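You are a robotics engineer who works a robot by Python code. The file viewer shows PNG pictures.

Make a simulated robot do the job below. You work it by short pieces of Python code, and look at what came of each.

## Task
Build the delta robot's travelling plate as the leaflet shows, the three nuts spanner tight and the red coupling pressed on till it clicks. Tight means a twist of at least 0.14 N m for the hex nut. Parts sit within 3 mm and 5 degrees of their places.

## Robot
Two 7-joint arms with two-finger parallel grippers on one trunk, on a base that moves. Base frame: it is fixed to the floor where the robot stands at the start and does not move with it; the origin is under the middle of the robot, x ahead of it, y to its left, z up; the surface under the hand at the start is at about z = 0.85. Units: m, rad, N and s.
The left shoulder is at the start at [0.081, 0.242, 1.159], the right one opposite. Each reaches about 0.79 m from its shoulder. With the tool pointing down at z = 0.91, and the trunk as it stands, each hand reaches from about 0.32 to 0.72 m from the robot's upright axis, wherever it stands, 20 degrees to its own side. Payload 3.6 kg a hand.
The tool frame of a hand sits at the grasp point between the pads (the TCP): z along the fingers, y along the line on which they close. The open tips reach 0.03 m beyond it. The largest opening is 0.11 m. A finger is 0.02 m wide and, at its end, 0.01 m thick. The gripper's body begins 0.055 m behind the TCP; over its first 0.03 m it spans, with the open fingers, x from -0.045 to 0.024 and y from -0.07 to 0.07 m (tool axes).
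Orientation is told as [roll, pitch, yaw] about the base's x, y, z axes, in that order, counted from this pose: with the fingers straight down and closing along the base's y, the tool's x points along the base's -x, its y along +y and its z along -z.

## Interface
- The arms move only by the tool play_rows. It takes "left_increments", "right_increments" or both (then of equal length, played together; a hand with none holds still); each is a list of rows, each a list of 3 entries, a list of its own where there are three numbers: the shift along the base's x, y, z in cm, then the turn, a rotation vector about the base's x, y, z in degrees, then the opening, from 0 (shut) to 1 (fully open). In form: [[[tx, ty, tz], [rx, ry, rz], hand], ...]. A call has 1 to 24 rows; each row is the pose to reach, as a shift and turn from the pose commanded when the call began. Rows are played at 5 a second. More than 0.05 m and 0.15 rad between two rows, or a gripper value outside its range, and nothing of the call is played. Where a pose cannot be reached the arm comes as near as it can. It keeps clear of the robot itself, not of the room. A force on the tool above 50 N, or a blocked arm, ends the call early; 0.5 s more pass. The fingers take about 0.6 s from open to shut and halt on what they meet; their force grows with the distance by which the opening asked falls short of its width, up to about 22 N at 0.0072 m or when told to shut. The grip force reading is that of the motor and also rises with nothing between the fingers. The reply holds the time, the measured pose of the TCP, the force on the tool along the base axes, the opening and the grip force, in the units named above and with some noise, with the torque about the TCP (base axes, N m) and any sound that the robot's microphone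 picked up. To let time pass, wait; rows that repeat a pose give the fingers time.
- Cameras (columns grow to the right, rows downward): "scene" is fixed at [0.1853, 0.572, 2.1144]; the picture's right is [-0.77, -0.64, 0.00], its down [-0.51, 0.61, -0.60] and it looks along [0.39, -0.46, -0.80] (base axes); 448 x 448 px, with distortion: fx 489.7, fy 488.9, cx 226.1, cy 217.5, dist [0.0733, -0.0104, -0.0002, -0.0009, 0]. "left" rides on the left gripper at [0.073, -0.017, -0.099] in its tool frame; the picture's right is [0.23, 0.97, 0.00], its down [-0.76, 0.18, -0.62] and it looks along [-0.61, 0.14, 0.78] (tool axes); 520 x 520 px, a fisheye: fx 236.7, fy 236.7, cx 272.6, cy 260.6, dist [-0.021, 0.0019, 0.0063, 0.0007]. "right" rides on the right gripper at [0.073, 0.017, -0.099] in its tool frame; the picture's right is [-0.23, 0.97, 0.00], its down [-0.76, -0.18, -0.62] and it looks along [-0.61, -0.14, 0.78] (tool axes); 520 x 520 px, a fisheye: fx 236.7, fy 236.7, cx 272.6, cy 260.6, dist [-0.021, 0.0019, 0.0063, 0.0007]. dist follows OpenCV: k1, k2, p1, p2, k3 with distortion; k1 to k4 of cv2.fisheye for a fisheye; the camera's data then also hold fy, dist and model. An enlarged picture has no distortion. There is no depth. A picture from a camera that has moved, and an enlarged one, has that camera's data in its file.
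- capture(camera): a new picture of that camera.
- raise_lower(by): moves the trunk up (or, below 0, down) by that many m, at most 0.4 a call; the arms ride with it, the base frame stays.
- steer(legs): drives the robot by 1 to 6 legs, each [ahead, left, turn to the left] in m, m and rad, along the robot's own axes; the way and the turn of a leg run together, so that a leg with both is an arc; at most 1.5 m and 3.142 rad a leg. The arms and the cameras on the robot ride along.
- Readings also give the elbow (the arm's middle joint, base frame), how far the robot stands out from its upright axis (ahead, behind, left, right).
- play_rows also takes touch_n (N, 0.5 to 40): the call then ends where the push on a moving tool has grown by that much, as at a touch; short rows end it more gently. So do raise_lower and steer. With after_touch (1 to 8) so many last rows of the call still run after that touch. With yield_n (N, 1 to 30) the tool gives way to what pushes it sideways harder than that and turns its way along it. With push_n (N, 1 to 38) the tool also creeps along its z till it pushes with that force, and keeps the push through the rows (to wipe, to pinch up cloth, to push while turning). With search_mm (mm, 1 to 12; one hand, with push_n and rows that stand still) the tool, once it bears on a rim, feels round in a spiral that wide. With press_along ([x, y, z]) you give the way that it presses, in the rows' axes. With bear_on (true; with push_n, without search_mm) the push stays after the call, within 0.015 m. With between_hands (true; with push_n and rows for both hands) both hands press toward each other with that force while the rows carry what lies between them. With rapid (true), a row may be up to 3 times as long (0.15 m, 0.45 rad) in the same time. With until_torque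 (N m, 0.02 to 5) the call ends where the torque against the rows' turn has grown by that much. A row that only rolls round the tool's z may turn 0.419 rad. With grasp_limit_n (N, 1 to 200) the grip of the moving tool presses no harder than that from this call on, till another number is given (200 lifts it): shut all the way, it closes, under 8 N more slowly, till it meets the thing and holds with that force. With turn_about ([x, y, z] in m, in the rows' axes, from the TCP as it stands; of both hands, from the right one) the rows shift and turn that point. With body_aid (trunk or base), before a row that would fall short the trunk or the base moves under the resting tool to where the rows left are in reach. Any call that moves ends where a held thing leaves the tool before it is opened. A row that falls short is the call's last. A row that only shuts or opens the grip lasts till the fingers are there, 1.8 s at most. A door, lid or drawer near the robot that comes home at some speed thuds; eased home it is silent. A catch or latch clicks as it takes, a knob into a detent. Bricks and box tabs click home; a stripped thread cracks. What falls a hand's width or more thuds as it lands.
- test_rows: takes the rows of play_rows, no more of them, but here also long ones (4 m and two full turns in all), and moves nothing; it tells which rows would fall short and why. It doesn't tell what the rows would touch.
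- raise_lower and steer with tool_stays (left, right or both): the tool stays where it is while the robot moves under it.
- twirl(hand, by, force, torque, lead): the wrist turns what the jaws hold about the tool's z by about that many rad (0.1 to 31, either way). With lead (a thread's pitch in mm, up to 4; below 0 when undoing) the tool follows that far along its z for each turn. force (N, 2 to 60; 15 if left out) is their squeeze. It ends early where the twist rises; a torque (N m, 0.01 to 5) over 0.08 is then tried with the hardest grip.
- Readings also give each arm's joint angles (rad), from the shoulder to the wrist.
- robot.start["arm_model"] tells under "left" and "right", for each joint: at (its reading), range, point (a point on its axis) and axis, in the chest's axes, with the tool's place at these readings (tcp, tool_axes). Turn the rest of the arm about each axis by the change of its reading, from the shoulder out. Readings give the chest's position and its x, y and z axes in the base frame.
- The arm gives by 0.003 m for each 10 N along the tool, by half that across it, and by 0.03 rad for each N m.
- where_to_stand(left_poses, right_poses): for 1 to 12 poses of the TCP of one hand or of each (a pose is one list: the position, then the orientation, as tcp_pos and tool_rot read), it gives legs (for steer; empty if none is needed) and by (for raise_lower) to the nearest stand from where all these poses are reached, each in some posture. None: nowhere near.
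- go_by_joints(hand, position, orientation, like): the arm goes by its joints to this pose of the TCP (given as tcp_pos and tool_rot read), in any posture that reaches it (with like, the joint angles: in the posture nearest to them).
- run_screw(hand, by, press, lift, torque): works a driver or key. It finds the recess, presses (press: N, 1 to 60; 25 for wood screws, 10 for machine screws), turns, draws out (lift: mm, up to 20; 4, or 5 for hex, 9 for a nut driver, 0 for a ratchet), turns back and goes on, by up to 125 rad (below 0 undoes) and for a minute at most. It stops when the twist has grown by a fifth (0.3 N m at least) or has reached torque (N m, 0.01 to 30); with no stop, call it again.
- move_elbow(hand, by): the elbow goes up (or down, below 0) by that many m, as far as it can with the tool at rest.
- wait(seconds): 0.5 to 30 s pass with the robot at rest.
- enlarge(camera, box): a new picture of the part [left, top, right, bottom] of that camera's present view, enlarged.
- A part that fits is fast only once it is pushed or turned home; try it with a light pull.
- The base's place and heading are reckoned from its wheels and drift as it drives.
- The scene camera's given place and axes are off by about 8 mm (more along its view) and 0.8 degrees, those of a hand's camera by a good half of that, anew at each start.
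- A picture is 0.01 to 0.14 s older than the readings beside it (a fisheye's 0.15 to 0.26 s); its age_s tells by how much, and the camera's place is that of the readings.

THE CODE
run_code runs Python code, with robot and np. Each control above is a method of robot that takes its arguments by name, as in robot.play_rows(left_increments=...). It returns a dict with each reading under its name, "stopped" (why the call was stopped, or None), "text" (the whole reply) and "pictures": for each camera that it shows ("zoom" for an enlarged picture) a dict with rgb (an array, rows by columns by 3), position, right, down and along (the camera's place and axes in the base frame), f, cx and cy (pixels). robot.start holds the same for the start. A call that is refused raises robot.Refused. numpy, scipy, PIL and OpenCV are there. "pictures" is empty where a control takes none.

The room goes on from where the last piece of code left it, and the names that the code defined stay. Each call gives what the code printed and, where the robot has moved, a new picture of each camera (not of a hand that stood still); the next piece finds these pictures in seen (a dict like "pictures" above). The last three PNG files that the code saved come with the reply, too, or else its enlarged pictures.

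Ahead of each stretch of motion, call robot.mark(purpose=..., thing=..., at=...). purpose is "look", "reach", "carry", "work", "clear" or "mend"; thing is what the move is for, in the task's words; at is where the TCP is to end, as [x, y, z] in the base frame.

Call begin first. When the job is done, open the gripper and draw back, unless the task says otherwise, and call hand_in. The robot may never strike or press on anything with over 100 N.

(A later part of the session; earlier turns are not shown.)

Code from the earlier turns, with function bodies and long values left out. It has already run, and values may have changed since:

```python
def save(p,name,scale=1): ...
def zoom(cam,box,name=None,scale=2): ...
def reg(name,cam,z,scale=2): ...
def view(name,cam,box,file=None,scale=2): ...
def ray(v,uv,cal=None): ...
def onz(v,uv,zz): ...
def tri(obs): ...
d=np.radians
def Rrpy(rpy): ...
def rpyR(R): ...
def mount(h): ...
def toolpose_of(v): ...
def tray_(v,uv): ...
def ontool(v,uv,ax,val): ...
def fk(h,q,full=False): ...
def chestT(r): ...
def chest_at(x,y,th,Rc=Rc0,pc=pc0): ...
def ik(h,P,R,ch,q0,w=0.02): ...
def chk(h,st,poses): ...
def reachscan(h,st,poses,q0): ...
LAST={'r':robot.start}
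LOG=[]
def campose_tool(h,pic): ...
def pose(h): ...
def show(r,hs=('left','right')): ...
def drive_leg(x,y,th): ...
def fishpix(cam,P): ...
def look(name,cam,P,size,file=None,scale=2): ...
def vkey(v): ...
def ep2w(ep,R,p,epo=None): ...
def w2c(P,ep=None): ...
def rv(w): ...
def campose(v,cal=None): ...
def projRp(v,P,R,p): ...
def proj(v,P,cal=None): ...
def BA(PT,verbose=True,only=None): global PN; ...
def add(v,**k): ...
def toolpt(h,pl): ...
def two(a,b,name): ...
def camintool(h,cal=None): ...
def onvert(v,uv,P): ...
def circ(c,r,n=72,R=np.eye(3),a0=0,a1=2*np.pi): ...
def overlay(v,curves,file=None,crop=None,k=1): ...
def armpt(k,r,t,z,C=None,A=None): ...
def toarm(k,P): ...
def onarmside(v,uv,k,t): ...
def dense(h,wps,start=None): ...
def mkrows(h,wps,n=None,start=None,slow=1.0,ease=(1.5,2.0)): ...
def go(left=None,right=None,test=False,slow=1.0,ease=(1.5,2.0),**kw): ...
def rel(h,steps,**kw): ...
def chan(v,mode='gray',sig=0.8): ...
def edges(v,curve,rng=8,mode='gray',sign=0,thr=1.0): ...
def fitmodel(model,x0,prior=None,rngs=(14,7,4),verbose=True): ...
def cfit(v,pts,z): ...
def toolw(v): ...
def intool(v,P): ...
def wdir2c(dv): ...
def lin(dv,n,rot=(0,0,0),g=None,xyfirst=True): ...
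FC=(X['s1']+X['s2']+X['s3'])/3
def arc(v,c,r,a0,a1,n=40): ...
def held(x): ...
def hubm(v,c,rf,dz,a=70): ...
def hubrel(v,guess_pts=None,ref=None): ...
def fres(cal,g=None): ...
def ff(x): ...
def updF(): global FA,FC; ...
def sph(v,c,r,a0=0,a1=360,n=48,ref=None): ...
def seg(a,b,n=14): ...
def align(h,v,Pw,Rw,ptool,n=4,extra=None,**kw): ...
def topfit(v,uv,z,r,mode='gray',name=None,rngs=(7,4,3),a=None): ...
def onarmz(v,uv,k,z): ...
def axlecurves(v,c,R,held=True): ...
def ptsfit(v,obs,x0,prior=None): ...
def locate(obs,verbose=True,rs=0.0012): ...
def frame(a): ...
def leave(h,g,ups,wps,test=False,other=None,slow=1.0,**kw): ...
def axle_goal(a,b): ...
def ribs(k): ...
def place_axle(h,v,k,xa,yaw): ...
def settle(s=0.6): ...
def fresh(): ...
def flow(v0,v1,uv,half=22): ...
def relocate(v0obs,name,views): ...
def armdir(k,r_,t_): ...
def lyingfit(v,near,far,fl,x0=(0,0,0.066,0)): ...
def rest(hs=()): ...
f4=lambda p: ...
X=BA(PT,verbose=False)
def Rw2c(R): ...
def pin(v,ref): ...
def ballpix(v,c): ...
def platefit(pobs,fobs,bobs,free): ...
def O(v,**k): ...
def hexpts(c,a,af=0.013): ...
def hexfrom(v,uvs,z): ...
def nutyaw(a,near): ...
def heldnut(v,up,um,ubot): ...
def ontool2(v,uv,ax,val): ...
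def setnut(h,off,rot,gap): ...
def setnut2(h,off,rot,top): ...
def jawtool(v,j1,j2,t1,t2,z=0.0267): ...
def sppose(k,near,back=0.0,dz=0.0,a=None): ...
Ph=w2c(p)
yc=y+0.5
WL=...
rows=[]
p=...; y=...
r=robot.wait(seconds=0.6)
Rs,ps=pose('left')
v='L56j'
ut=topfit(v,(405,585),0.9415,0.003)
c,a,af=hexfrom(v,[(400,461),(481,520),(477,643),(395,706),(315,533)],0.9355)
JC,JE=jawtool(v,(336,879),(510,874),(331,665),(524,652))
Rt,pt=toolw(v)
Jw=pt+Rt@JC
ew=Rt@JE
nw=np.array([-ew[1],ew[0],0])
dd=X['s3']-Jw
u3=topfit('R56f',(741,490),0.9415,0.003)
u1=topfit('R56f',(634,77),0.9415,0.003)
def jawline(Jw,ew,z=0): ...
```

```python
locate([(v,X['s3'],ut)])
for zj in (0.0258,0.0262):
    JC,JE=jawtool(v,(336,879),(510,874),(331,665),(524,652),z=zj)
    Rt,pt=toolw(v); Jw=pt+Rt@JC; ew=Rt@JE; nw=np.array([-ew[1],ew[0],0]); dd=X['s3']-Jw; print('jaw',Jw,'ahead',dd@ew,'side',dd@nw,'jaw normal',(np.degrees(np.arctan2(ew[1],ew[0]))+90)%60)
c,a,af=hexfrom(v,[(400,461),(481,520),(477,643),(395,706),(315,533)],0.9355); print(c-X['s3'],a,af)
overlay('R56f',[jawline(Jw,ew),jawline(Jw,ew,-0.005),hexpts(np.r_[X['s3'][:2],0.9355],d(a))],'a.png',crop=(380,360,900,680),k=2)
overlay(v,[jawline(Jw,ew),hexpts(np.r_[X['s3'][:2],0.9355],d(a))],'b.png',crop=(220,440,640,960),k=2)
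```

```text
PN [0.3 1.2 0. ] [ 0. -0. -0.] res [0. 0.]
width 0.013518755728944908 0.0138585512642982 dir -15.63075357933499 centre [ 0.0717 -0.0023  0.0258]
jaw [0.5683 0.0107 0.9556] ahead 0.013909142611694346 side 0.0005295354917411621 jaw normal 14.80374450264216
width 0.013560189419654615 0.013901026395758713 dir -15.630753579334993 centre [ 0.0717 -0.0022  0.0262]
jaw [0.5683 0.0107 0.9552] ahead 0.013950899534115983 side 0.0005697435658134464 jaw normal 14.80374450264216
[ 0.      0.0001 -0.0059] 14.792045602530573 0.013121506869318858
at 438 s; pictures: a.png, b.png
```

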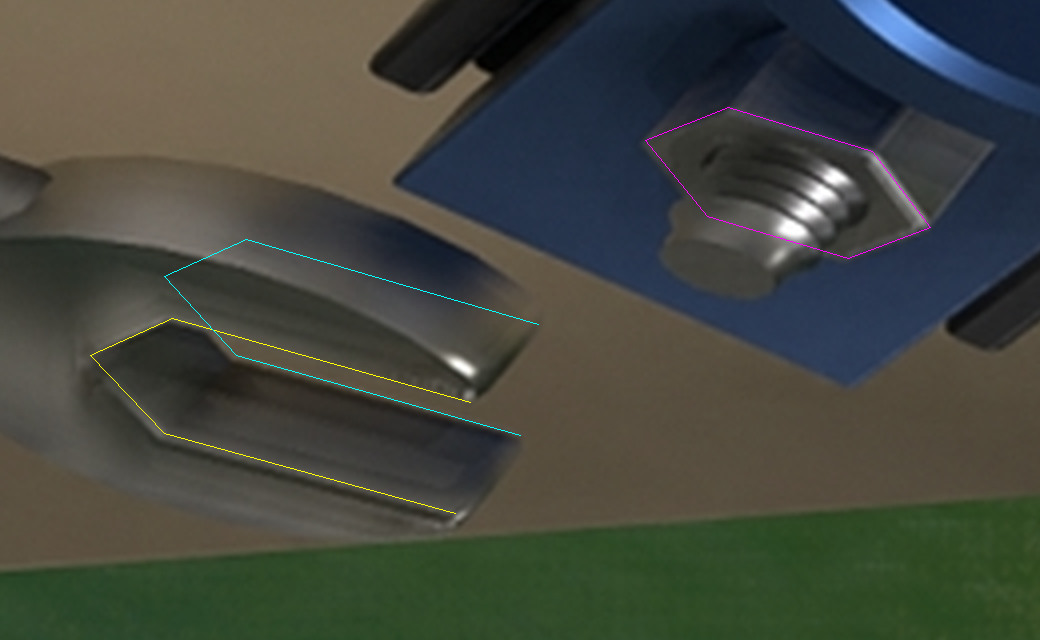

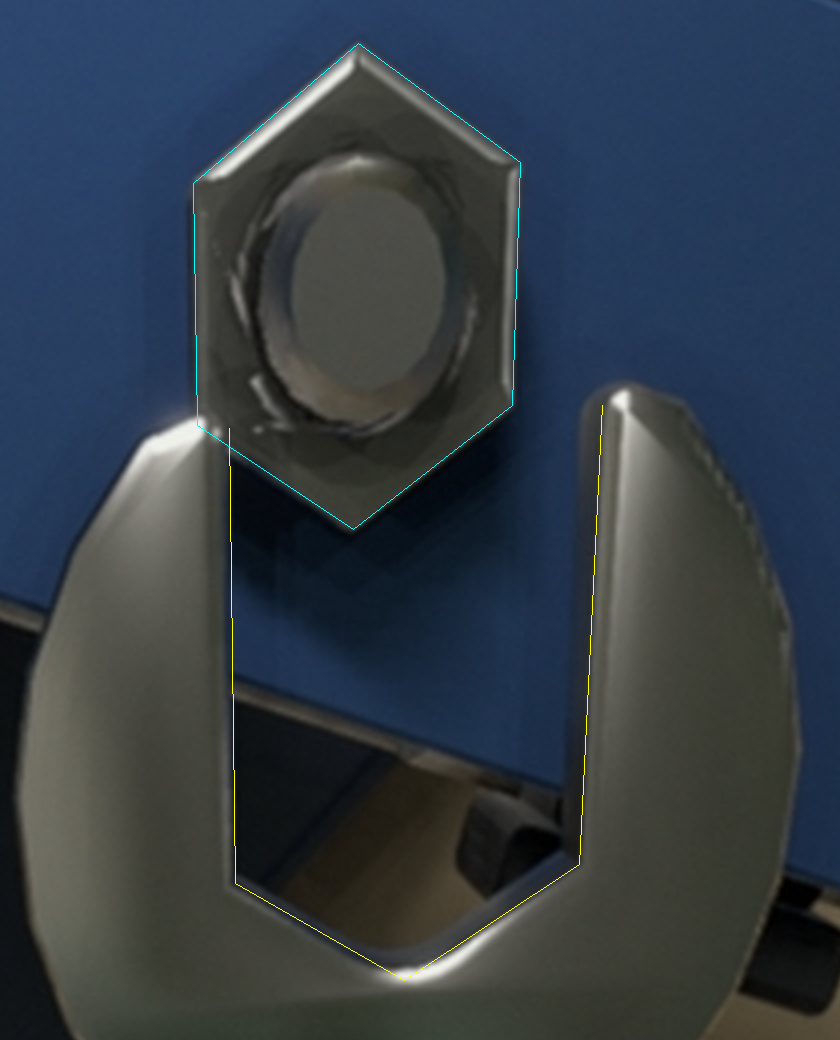

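```python
robot.mark(purpose='work',thing='spanner on hex nut 2',at=[float(x) for x in w2c(sppose('s3',30)[0])])
dv=wdir2c(nw*0.00055-ew*0.0018+[0,0,-0.0194])
r=rel('left',lin(dv,5,(-0.1,0,0))+[(dv,(-0.1,0,0),None)],touch_n=4)
def jawlook(n,k):
    Rs,ps=pose('left')
    look('L%dj'%n,'left',ps+Rs@[0.078,-0.003,0.03],76,'a.png')
    look('R%dj'%n,'right',w2c(np.r_[X[k][:2]+[0.006,0.004],0.936]),36,'c.png')
jawlook(57,'s3')
```

```text
t 439.3 stopped: None
left [0.6384, 0.053, 0.9609] [ 0.23  0.11 29.62] F [-0.3, 0.3, -0.1] T [-0.01, -0.04, 0.01] gap 0.0129 22.7 q [2.082, 0.62, -1.965, 2.115, 2.154, -1.51, 2.635]
  > left joints allow a turn about the tool's z of: [6.283, -0.873]
L57j f 856.9
R57j f 1581.2
at 439 s; pictures: scene, left, a.png, c.png
```

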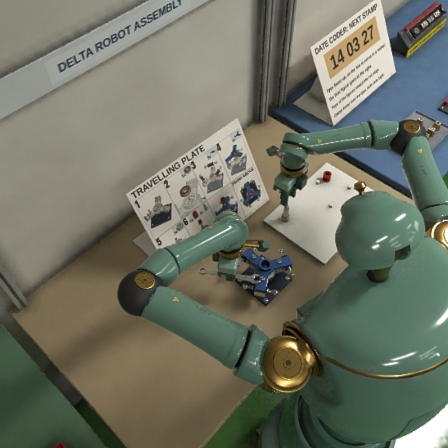

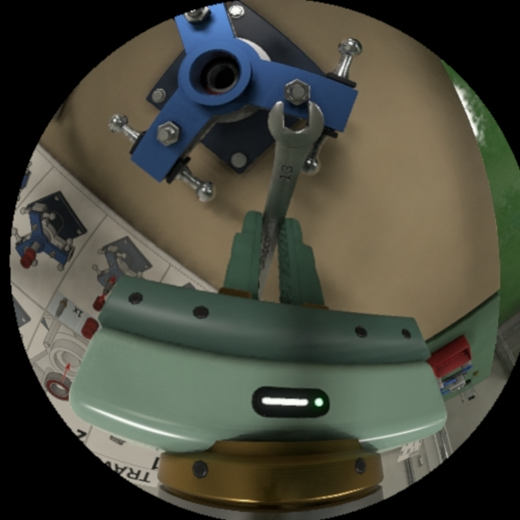

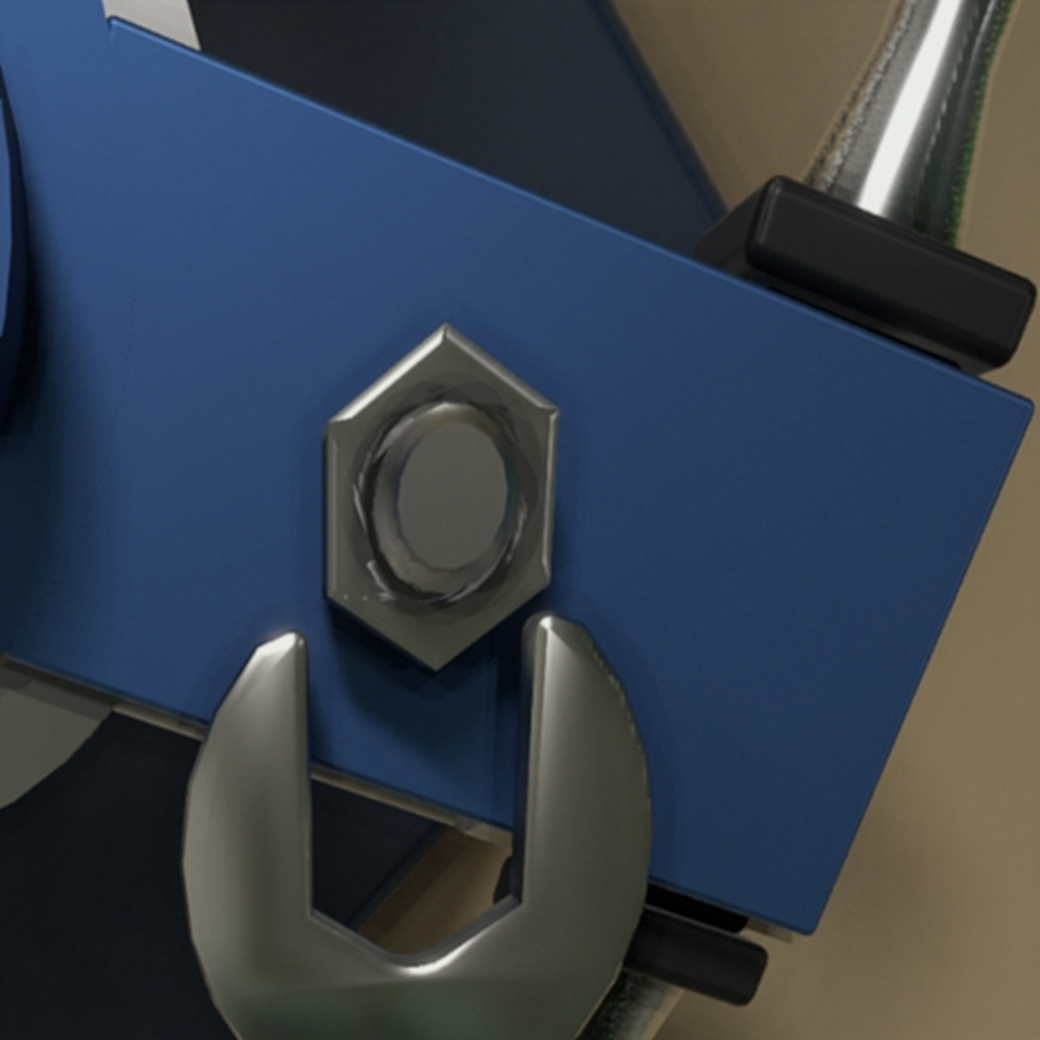

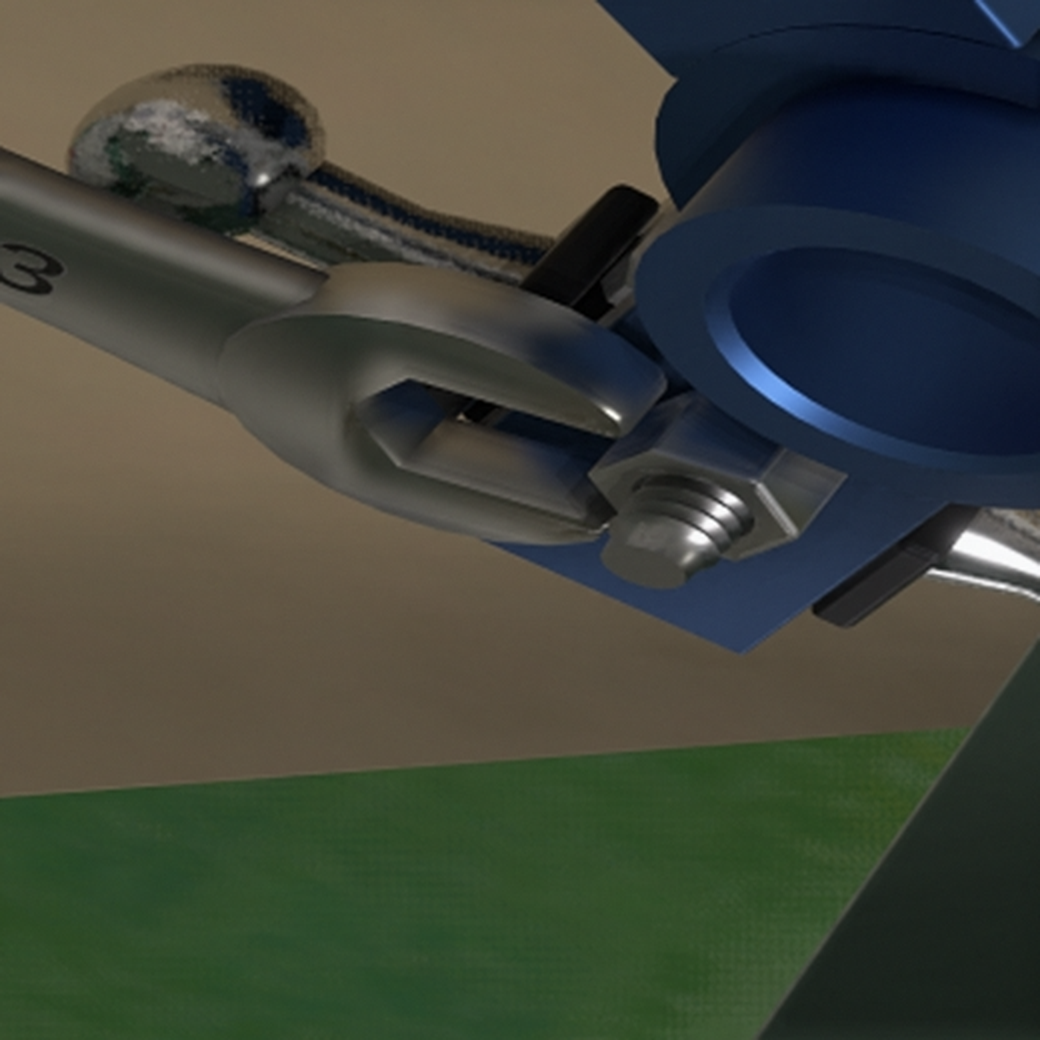

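```python
def jawnut(v,k,js,cs,zj=0.026,vr=None,us=None,uj=None,crop=(300,250,900,680)):
    JC,JE=jawtool(v,*js,z=zj)
    Rt,pt=toolw(v); Jw=pt+Rt@JC; ew=Rt@JE; ew[2]=0; nw=np.array([-ew[1],ew[0],0])
    c,a,af=hexfrom(v,cs,0.9355); dd=c-Jw; jn=(np.degrees(np.arctan2(ew[1],ew[0]))+90)%60
    print('jaw',Jw,'ahead %.4f side %.4f  nut normal %.2f jaw normal %.2f af %.4f'%(dd@ew,dd@nw,a,jn,af))
    if vr:
        u=topfit(vr,us,0.9415,0.003); locate([(vr,np.r_[c[:2],0.9415],u)])
        overlay(vr,[jawline(Jw,ew),jawline(Jw,ew,-0.005),hexpts(c,d(a))],'a.png',crop=crop,k=2)
        if uj: print('tri',tri([(v,js[1]),(vr,uj)]))
    return Jw,ew,nw,c,a,(a-jn+30)%60-30,JC
Jw,ew,nw,c,a,da,JC=jawnut('L57j','s3',[(312,911),(521,903),(308,655),(535,638)],[(447,322),(560,408),(551,580),(437,672),(328,596),(328,422)],vr='R57j',us=(642,565),uj=(400,468))
```

```text
width 0.01344401108826727 0.013510729199143546 dir -15.714588840505646 centre [ 0.0718 -0.0023  0.026 ]
jaw [0.5702 0.0112 0.9353] ahead 0.0155 side -0.0010  nut normal 14.77 jaw normal 14.91 af 0.0130
fit [0.5568 0.0031 0.003 ] n [33] med res 0.35
PN [ 0.6 -0.2 -1.1] [-0. -0. -0.] res [ 0. -0.]
tri [0.5684 0.0185 0.9369]
at 439 s; pictures: a.png
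```

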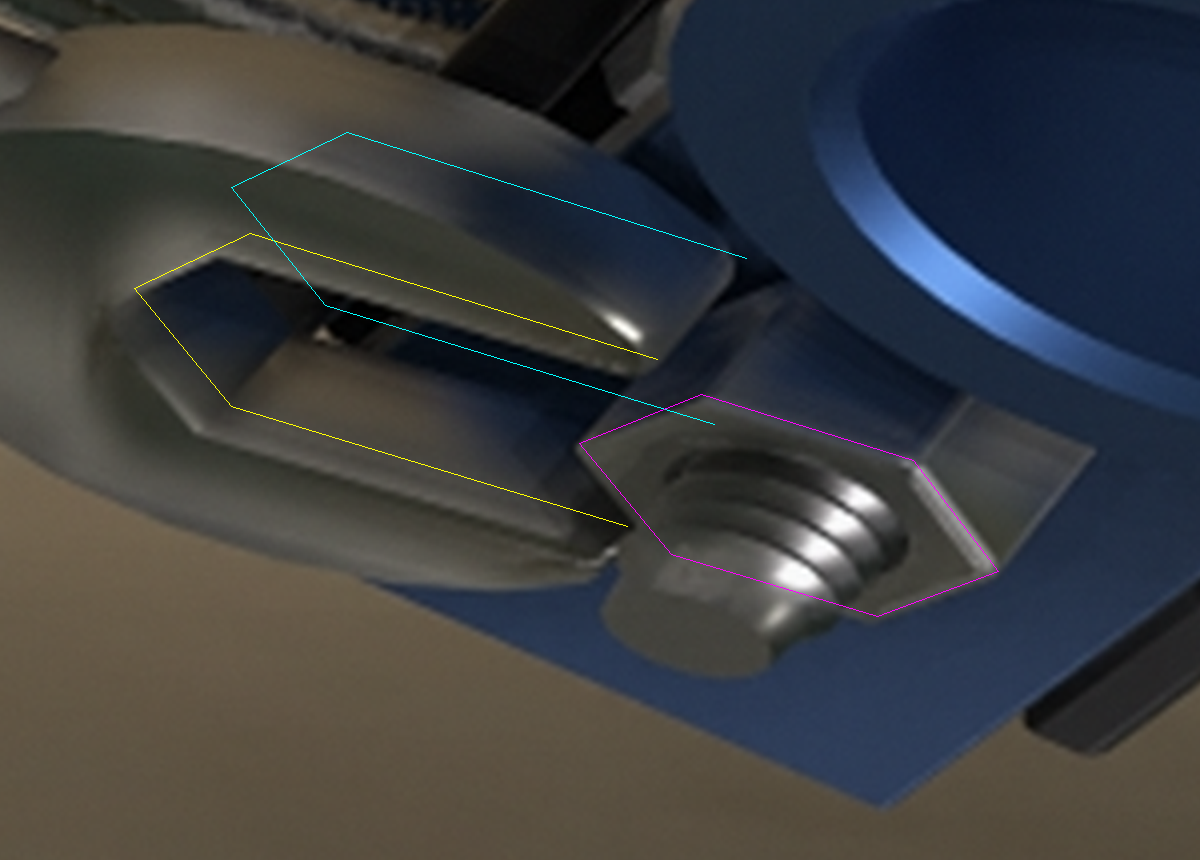

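```python
def slideon(ew,nw,ahead,side,dz,da,JC,touch=3.5):
    Rs,ps=pose('left'); ta=(Rs@JC).tolist()
    xs=np.r_[0,0.0004,0.0012,0.0022,0.0035,0.0055,0.008,0.0105,ahead-0.0028,ahead-0.0015,ahead-0.0008]
    st=[(wdir2c(nw*side*min(1,(i+1)/1.5)+ew*x_+[0,0,dz*min(1,(i+1)/2)]),[0,0,da],None) for i,x_ in enumerate(xs)]
    return rel('left',st,touch_n=touch,turn_about=ta)
r=slideon(ew,nw,0.0155,-0.00115,-0.0007,-0.14,JC)
jawlook(58,'s3')
```

```text
t 442.0 stopped: None
left [0.6266, 0.043, 0.9628] [ 0.17 -0.11 29.91] F [0.4, -0.2, -1.0] T [0.0, -0.05, 0.1] gap 0.0129 21.5 q [2.086, 0.583, -1.963, 2.133, 2.145, -1.494, 2.683]
  > left joints allow a turn about the tool's z of: [6.283, -0.873]
L58j f 856.9
R58j f 1581.2
at 442 s; pictures: scene, left, a.png, c.png
```

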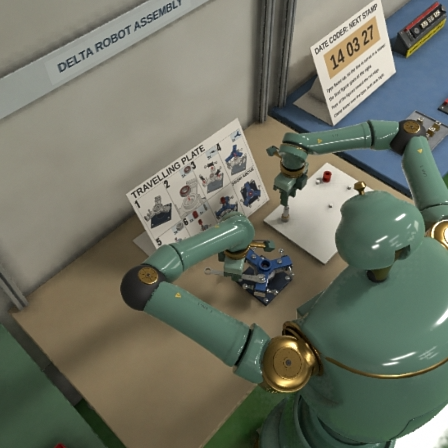

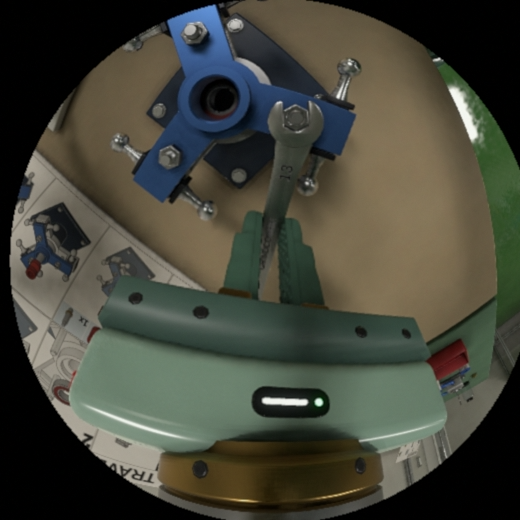

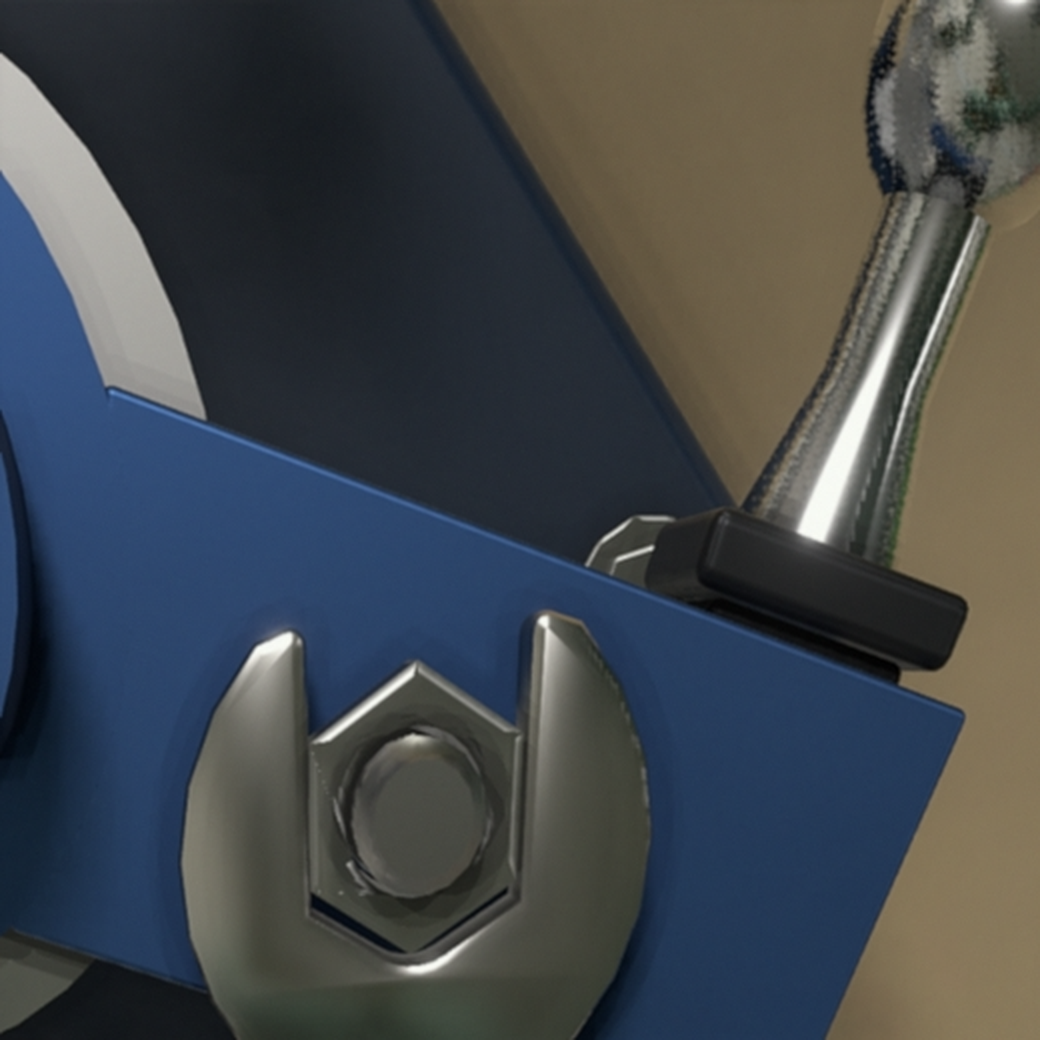

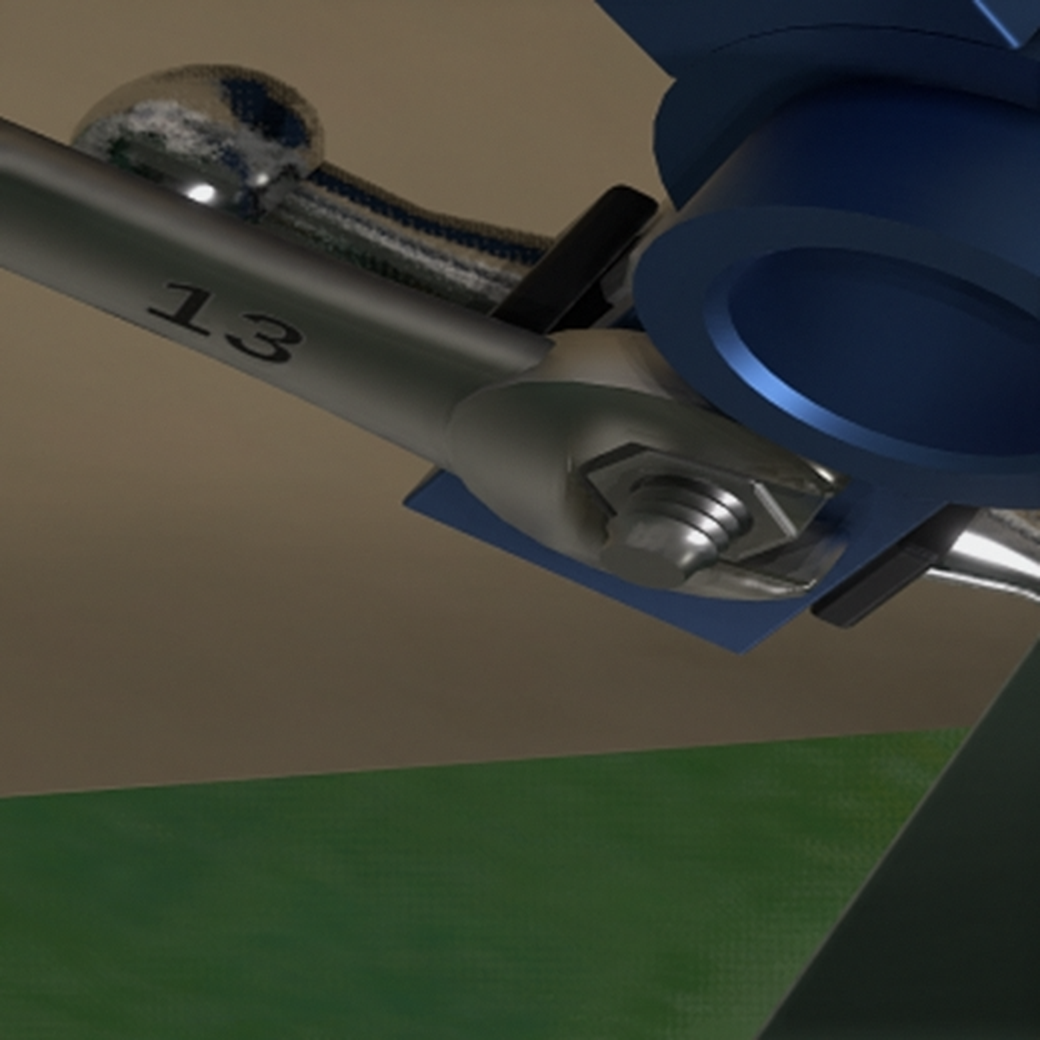

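```python
def nuttorque(r,ta):
    F=np.array(r.get('left_mean force',r['left_contact_force'])); T=np.array(r['left_ft_torque'])
    Fi=np.array(r['left_contact_force'])
    t1=T[2]+np.cross(-np.array(ta),F)[2]; t2=T[2]+np.cross(-np.array(ta),Fi)[2]
    print('F',F,'T',T,'twist on nut: %.3f (mean F) %.3f (this F)'%(t1,t2)); return t1
def pull(angs,tq=0.25,tn=3.5):
    Rs,ps=pose('left'); ta=Rs@(JC+JE*0.0008)
    r=rel('left',[([0,0,0],[0,0,-a_],None) for a_ in angs],turn_about=ta.tolist(),until_torque=tq,touch_n=tn)
    nuttorque(r,ta); return r,ta
try:
    r,ta=pull(np.r_[0.6,1.3,2.0,2.0+0.35*np.arange(1,22)])
except robot.Refused as e: print('refused',e)
jawlook(59,'s3')
```

```text
t 447.1 stopped: None
left [0.6318, 0.0325, 0.9627] [ 0.23  0.29 20.57] F [0.4, 1.5, -1.9] T [0.05, -0.03, 0.07] gap 0.0129 22.1 q [2.053, 0.557, -1.932, 2.084, 2.161, -1.522, 2.517]
  > left joints allow a turn about the tool's z of: [6.283, -1.047]
F [ 0.4  1.5 -1.9] T [ 0.05 -0.03  0.07] twist on nut: 0.147 (mean F) 0.147 (this F)
L59j f 856.9
R59j f 1597.3
at 447 s; pictures: scene, left, a.png, c.png
```

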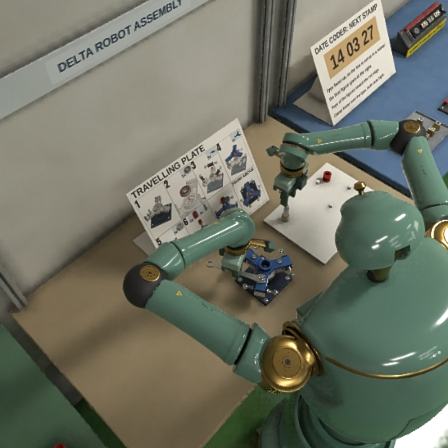

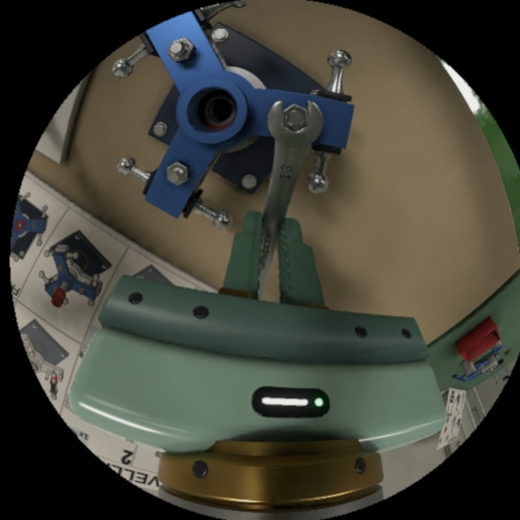

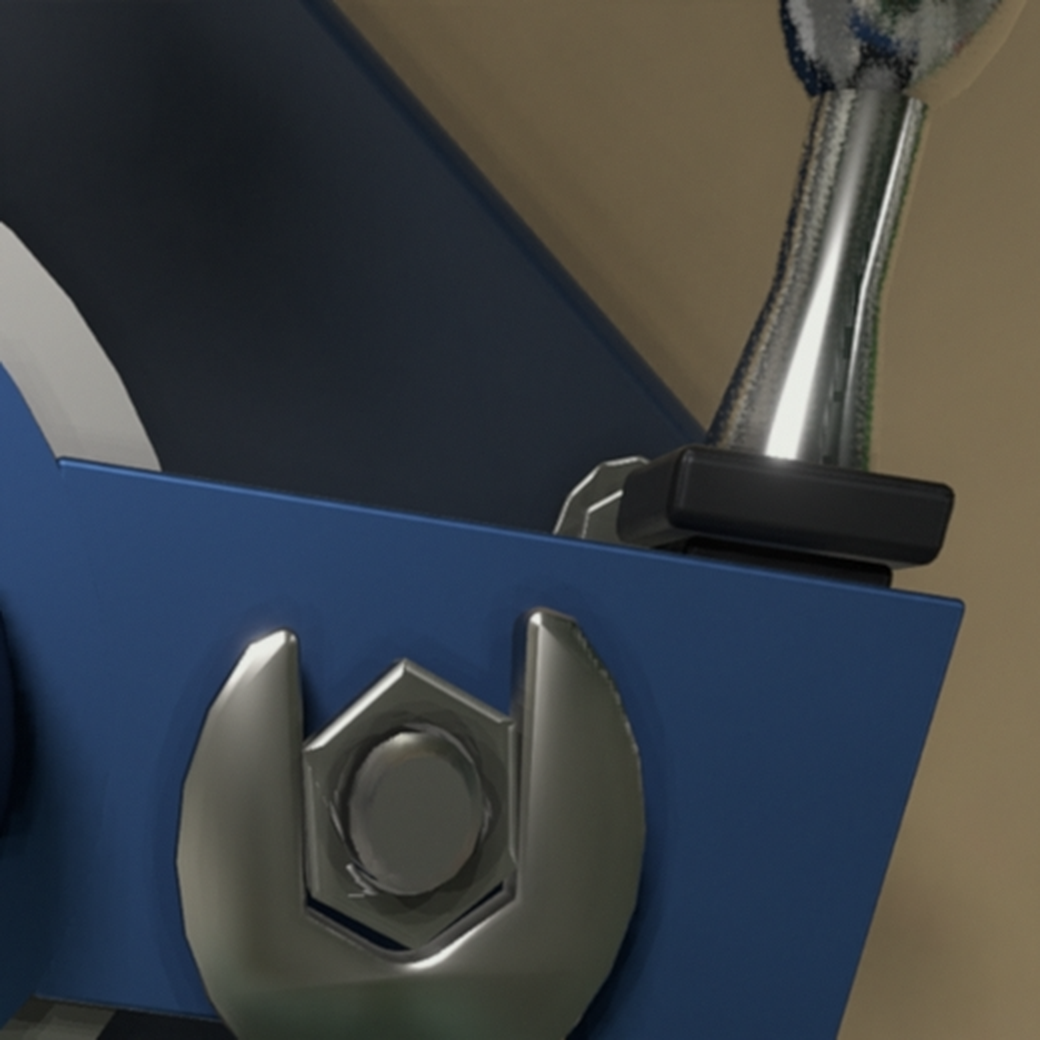

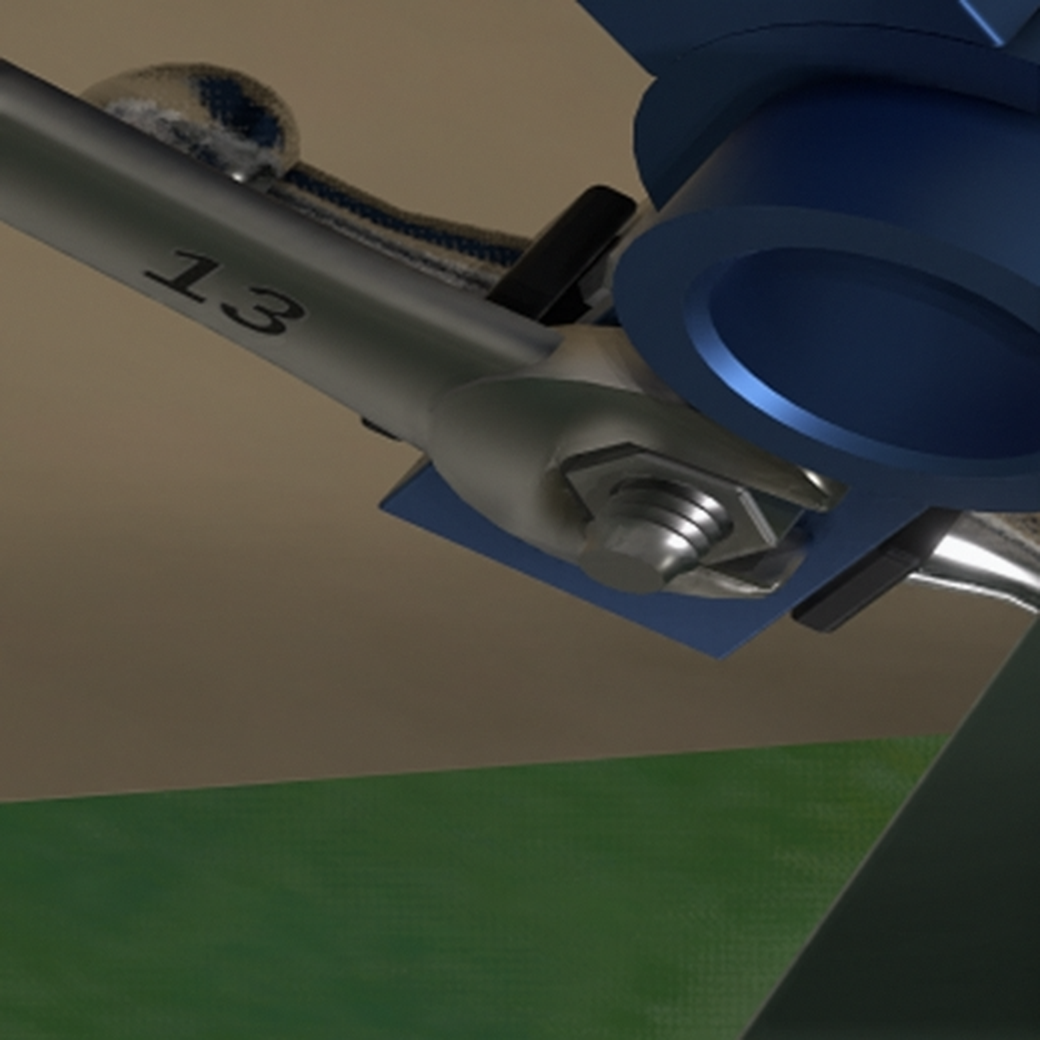

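```python
r=robot.wait(seconds=0.6); LAST['r']=r; nuttorque(r,ta)
print(hexfrom('L58j',[(416,660),(521,730),(517,885),(411,955),(311,893),(310,738)],0.9355))
print(hexfrom('L59j',[(404,658),(515,719),(517,875),(418,951),(308,895),(302,746)],0.9355))
for _ in range(3):
    r=robot.capture(camera='scene'); print({k:r[k] for k in r if k.startswith('left') and ('force' in k or 'torque' in k)}, r.get('time_s'))
```

```text
F [ 1.14  1.54 -0.92] T [-0.04 -0.08  0.05] twist on nut: 0.101 (mean F) 0.064 (this F)
(array([0.5598, 0.0012, 0.9355]), np.float64(14.658504761859156), np.float64(0.013222303076293579))
(array([0.5595, 0.0006, 0.9355]), np.float64(8.722024609138714), np.float64(0.013175041690453587))
{} None
{} None
{} None
at 448 s; pictures: scene
```

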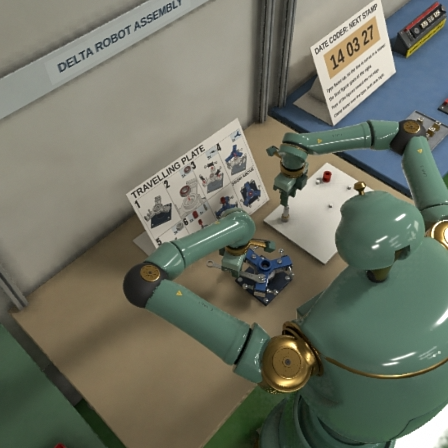

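```python
r,ta=pull(np.r_[0.4,1.0+0.8*np.arange(0,14),12,12,12,12])
print(r['text'][:700])
jawlook(60,'s3')
```

```text
t 454.6 stopped: None
left [0.637, 0.0178, 0.962] [0.52 0.11 8.37] F [0.3, 1.4, -0.5] T [0.04, -0.06, 0.19] gap 0.0129 21.5 q [2.019, 0.515, -1.894, 2.033, 2.171, -1.56, 2.323]
  > left joints allow a turn about the tool's z of: [6.109, -1.222]
F [ 0.81  1.31 -1.05] T [ 0.04 -0.06  0.19] twist on nut: 0.256 (mean F) 0.276 (this F)
time_s: 454.6
left_tcp_pos: [0.637, 0.0178, 0.962]
left_tool_rot: [0.009, 0.002, 0.146]
left_contact_force: [0.3, 1.4, -0.5]
left_mean force: [0.81, 1.31, -1.05]
left_ft_torque: [0.04, -0.06, 0.19]
left_finger_gap: 0.0129
left_finger_force: 21.5
left_joint angles: [2.019, 0.515, -1.894, 2.033, 2.171, -1.56, 2.323]
left_elbow: [0.6482, 0.2973, 1.2269]
right_tcp_pos: [0.6639, -0.2476, 0.9905]
right_tool_rot: [-0.004, -0.004, -3.091]
right_contact_force: [0.0, -0.5, -0.2]
right_mean force: [-0.23, 0.18, 0.06]
right_ft_torque: [-0.02, -0.02, -0.02]
right_finger_gap: 0.0334
right_finger_force: 0.0
right_joint angles: [1.941, 0.59, -1.761, 1.698, -1.963, 1.773, 0.225]
right_elbow: [0.4495, -0.4399
L60j f 856.9
R60j f 1581.2
at 455 s; pictures: scene, left, a.png, c.png
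```

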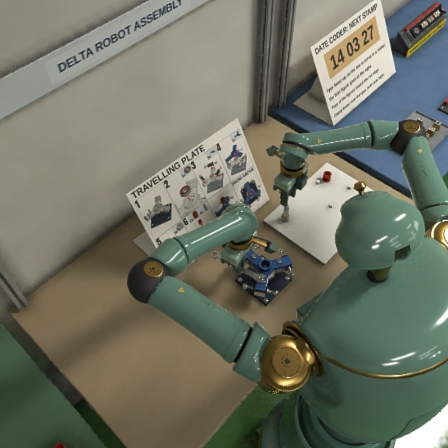

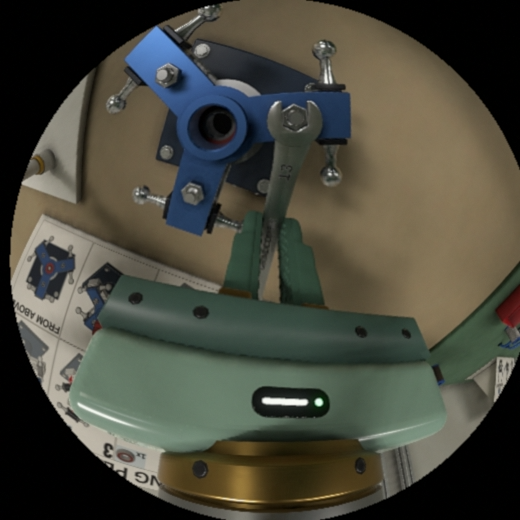

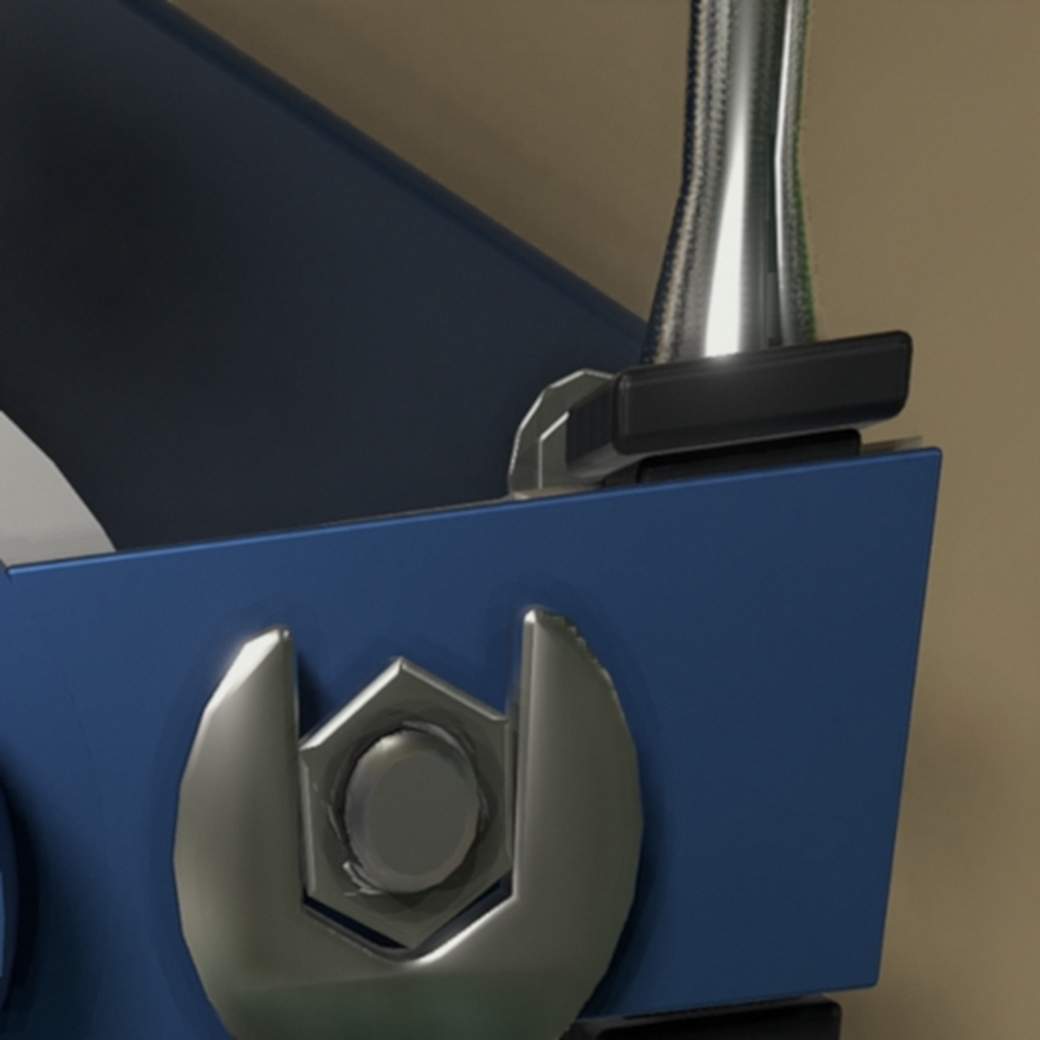

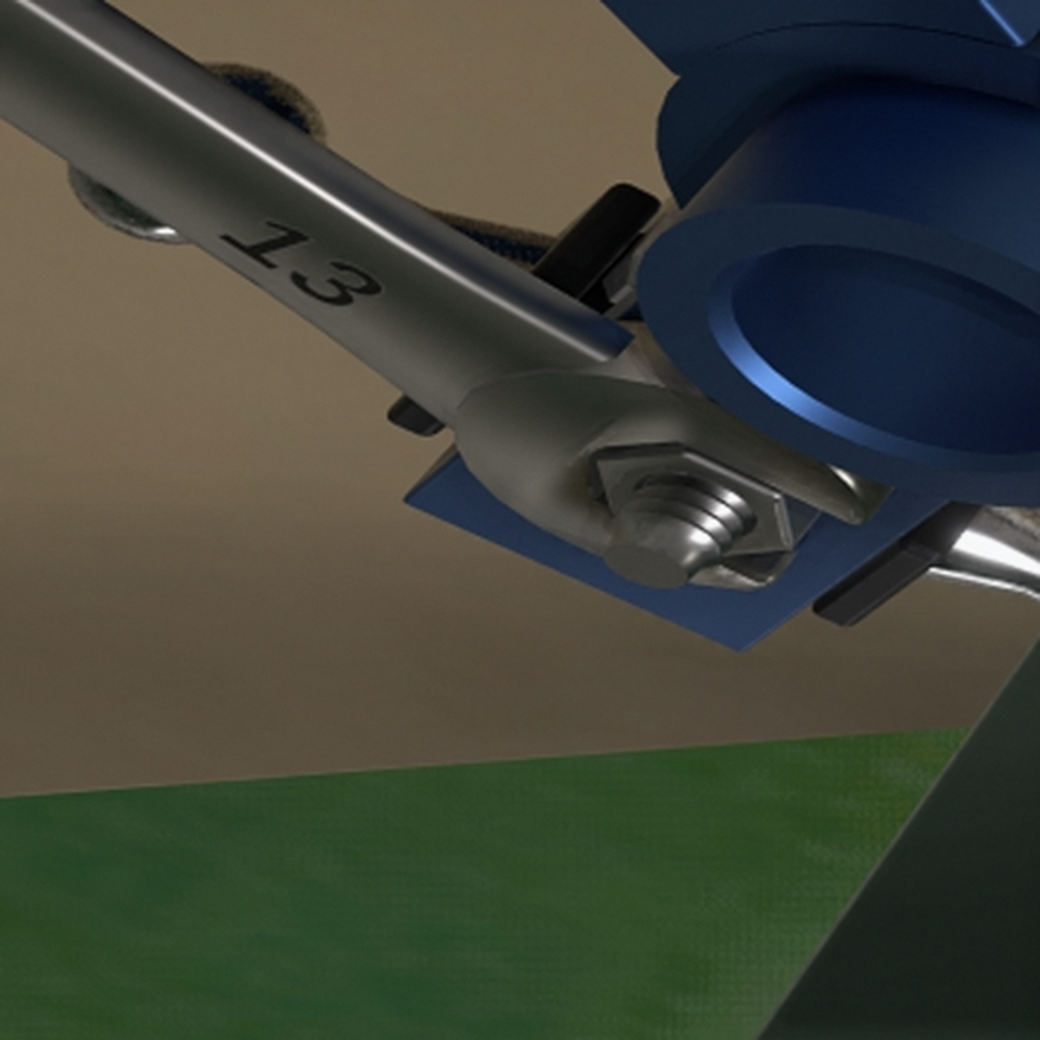

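```python
r=robot.wait(seconds=0.6); LAST['r']=r; nuttorque(r,ta)
c,a,af=hexfrom('L60j',[(401,656),(510,717),(513,872),(414,948),(305,893),(299,746)],0.9355); print(c,a)
JC,JE=jawtool('L58j',(312,911),(521,903),(308,655),(535,638),z=0.026)
for rr in LOG[-4:]:
    if 'left_tcp_pos' in rr:
        R_=Rrpy(np.array(rr['left_tool_rot'])); p_=np.array(rr['left_tcp_pos'])+R_@(JC+JE*0.0008); print(rr['time_s'],p_-w2c(np.r_[X['s3'][:2],0.9365]))
for k,n_ in (('s1',12),('s2',-6)): p,y,e=sppose(k,n_,0.0165,0.0005); print(w2c(p),y+0.5)
```

```text
F [ 0.52  1.38 -0.76] T [ 0.01 -0.04  0.06] twist on nut: 0.139 (mean F) 0.112 (this F)
[0.56   0.0002 0.9355] 56.750700673619185
width 0.013444011088267285 0.013510729199143555 dir -15.71458884050564 centre [ 0.0718 -0.0023  0.026 ]
439.3 [ 0.0122  0.0097 -0.0015]
442.0 [ 0.0007 -0.0006  0.0001]
447.1 [ 0.0003 -0.0007  0.0006]
454.6 [ 0.0012 -0.0004 -0.0004]
[ 0.7116 -0.0112  0.962 ] 11.185411159494379
[ 0.6485 -0.0735  0.962 ] -7.414588840505644
at 455 s; pictures: scene
```

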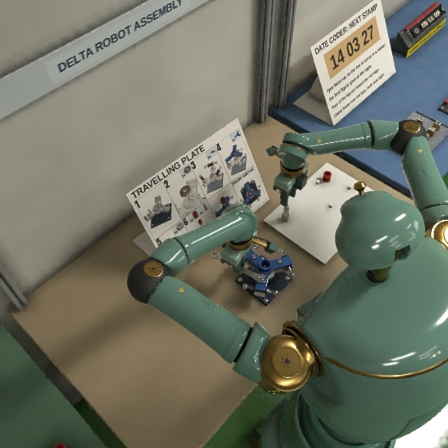

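```python
Tz=np.array([rr['right_ft_torque'] for rr in LOG[-9:] if 'right_ft_torque' in rr]); print(Tz, Tz.std(0))
Tl=np.array([rr['left_ft_torque'] for rr in LOG if 'left_ft_torque' in rr and 95<rr['time_s']<425]); Fl=np.array([rr['left_contact_force'] for rr in LOG if 'left_ft_torque' in rr and 95<rr['time_s']<425])
print(len(Tl),Tl.mean(0),Tl.std(0),Fl.mean(0),Fl.std(0))
Fm=np.array([rr['left_mean force'] for rr in LOG if 'left_mean force' in rr and 95<rr['time_s']<425]); print(Fm.mean(0),Fm.std(0))
jawlook(61,'s3')
```

```text
[[ 0.   -0.01  0.04]
 [ 0.01  0.01  0.02]
 [ 0.01 -0.02  0.03]
 [-0.01 -0.02 -0.02]
 [-0.04 -0.03 -0.01]
 [-0.02 -0.03  0.  ]
 [ 0.02 -0.03  0.01]
 [-0.01 -0.01  0.03]
 [-0.02 -0.02 -0.02]] [0.0176 0.0123 0.0213]
29 [-0.0014 -0.0045 -0.0017] [0.0194 0.0181 0.0184] [-0.1138 -0.1     0.0517] [0.6372 0.5133 0.3747]
[-0.0442  0.0853 -0.0379] [0.2558 0.1666 0.1896]
L61j f 856.9
R61j f 1581.2
at 455 s; pictures: a.png, c.png
```

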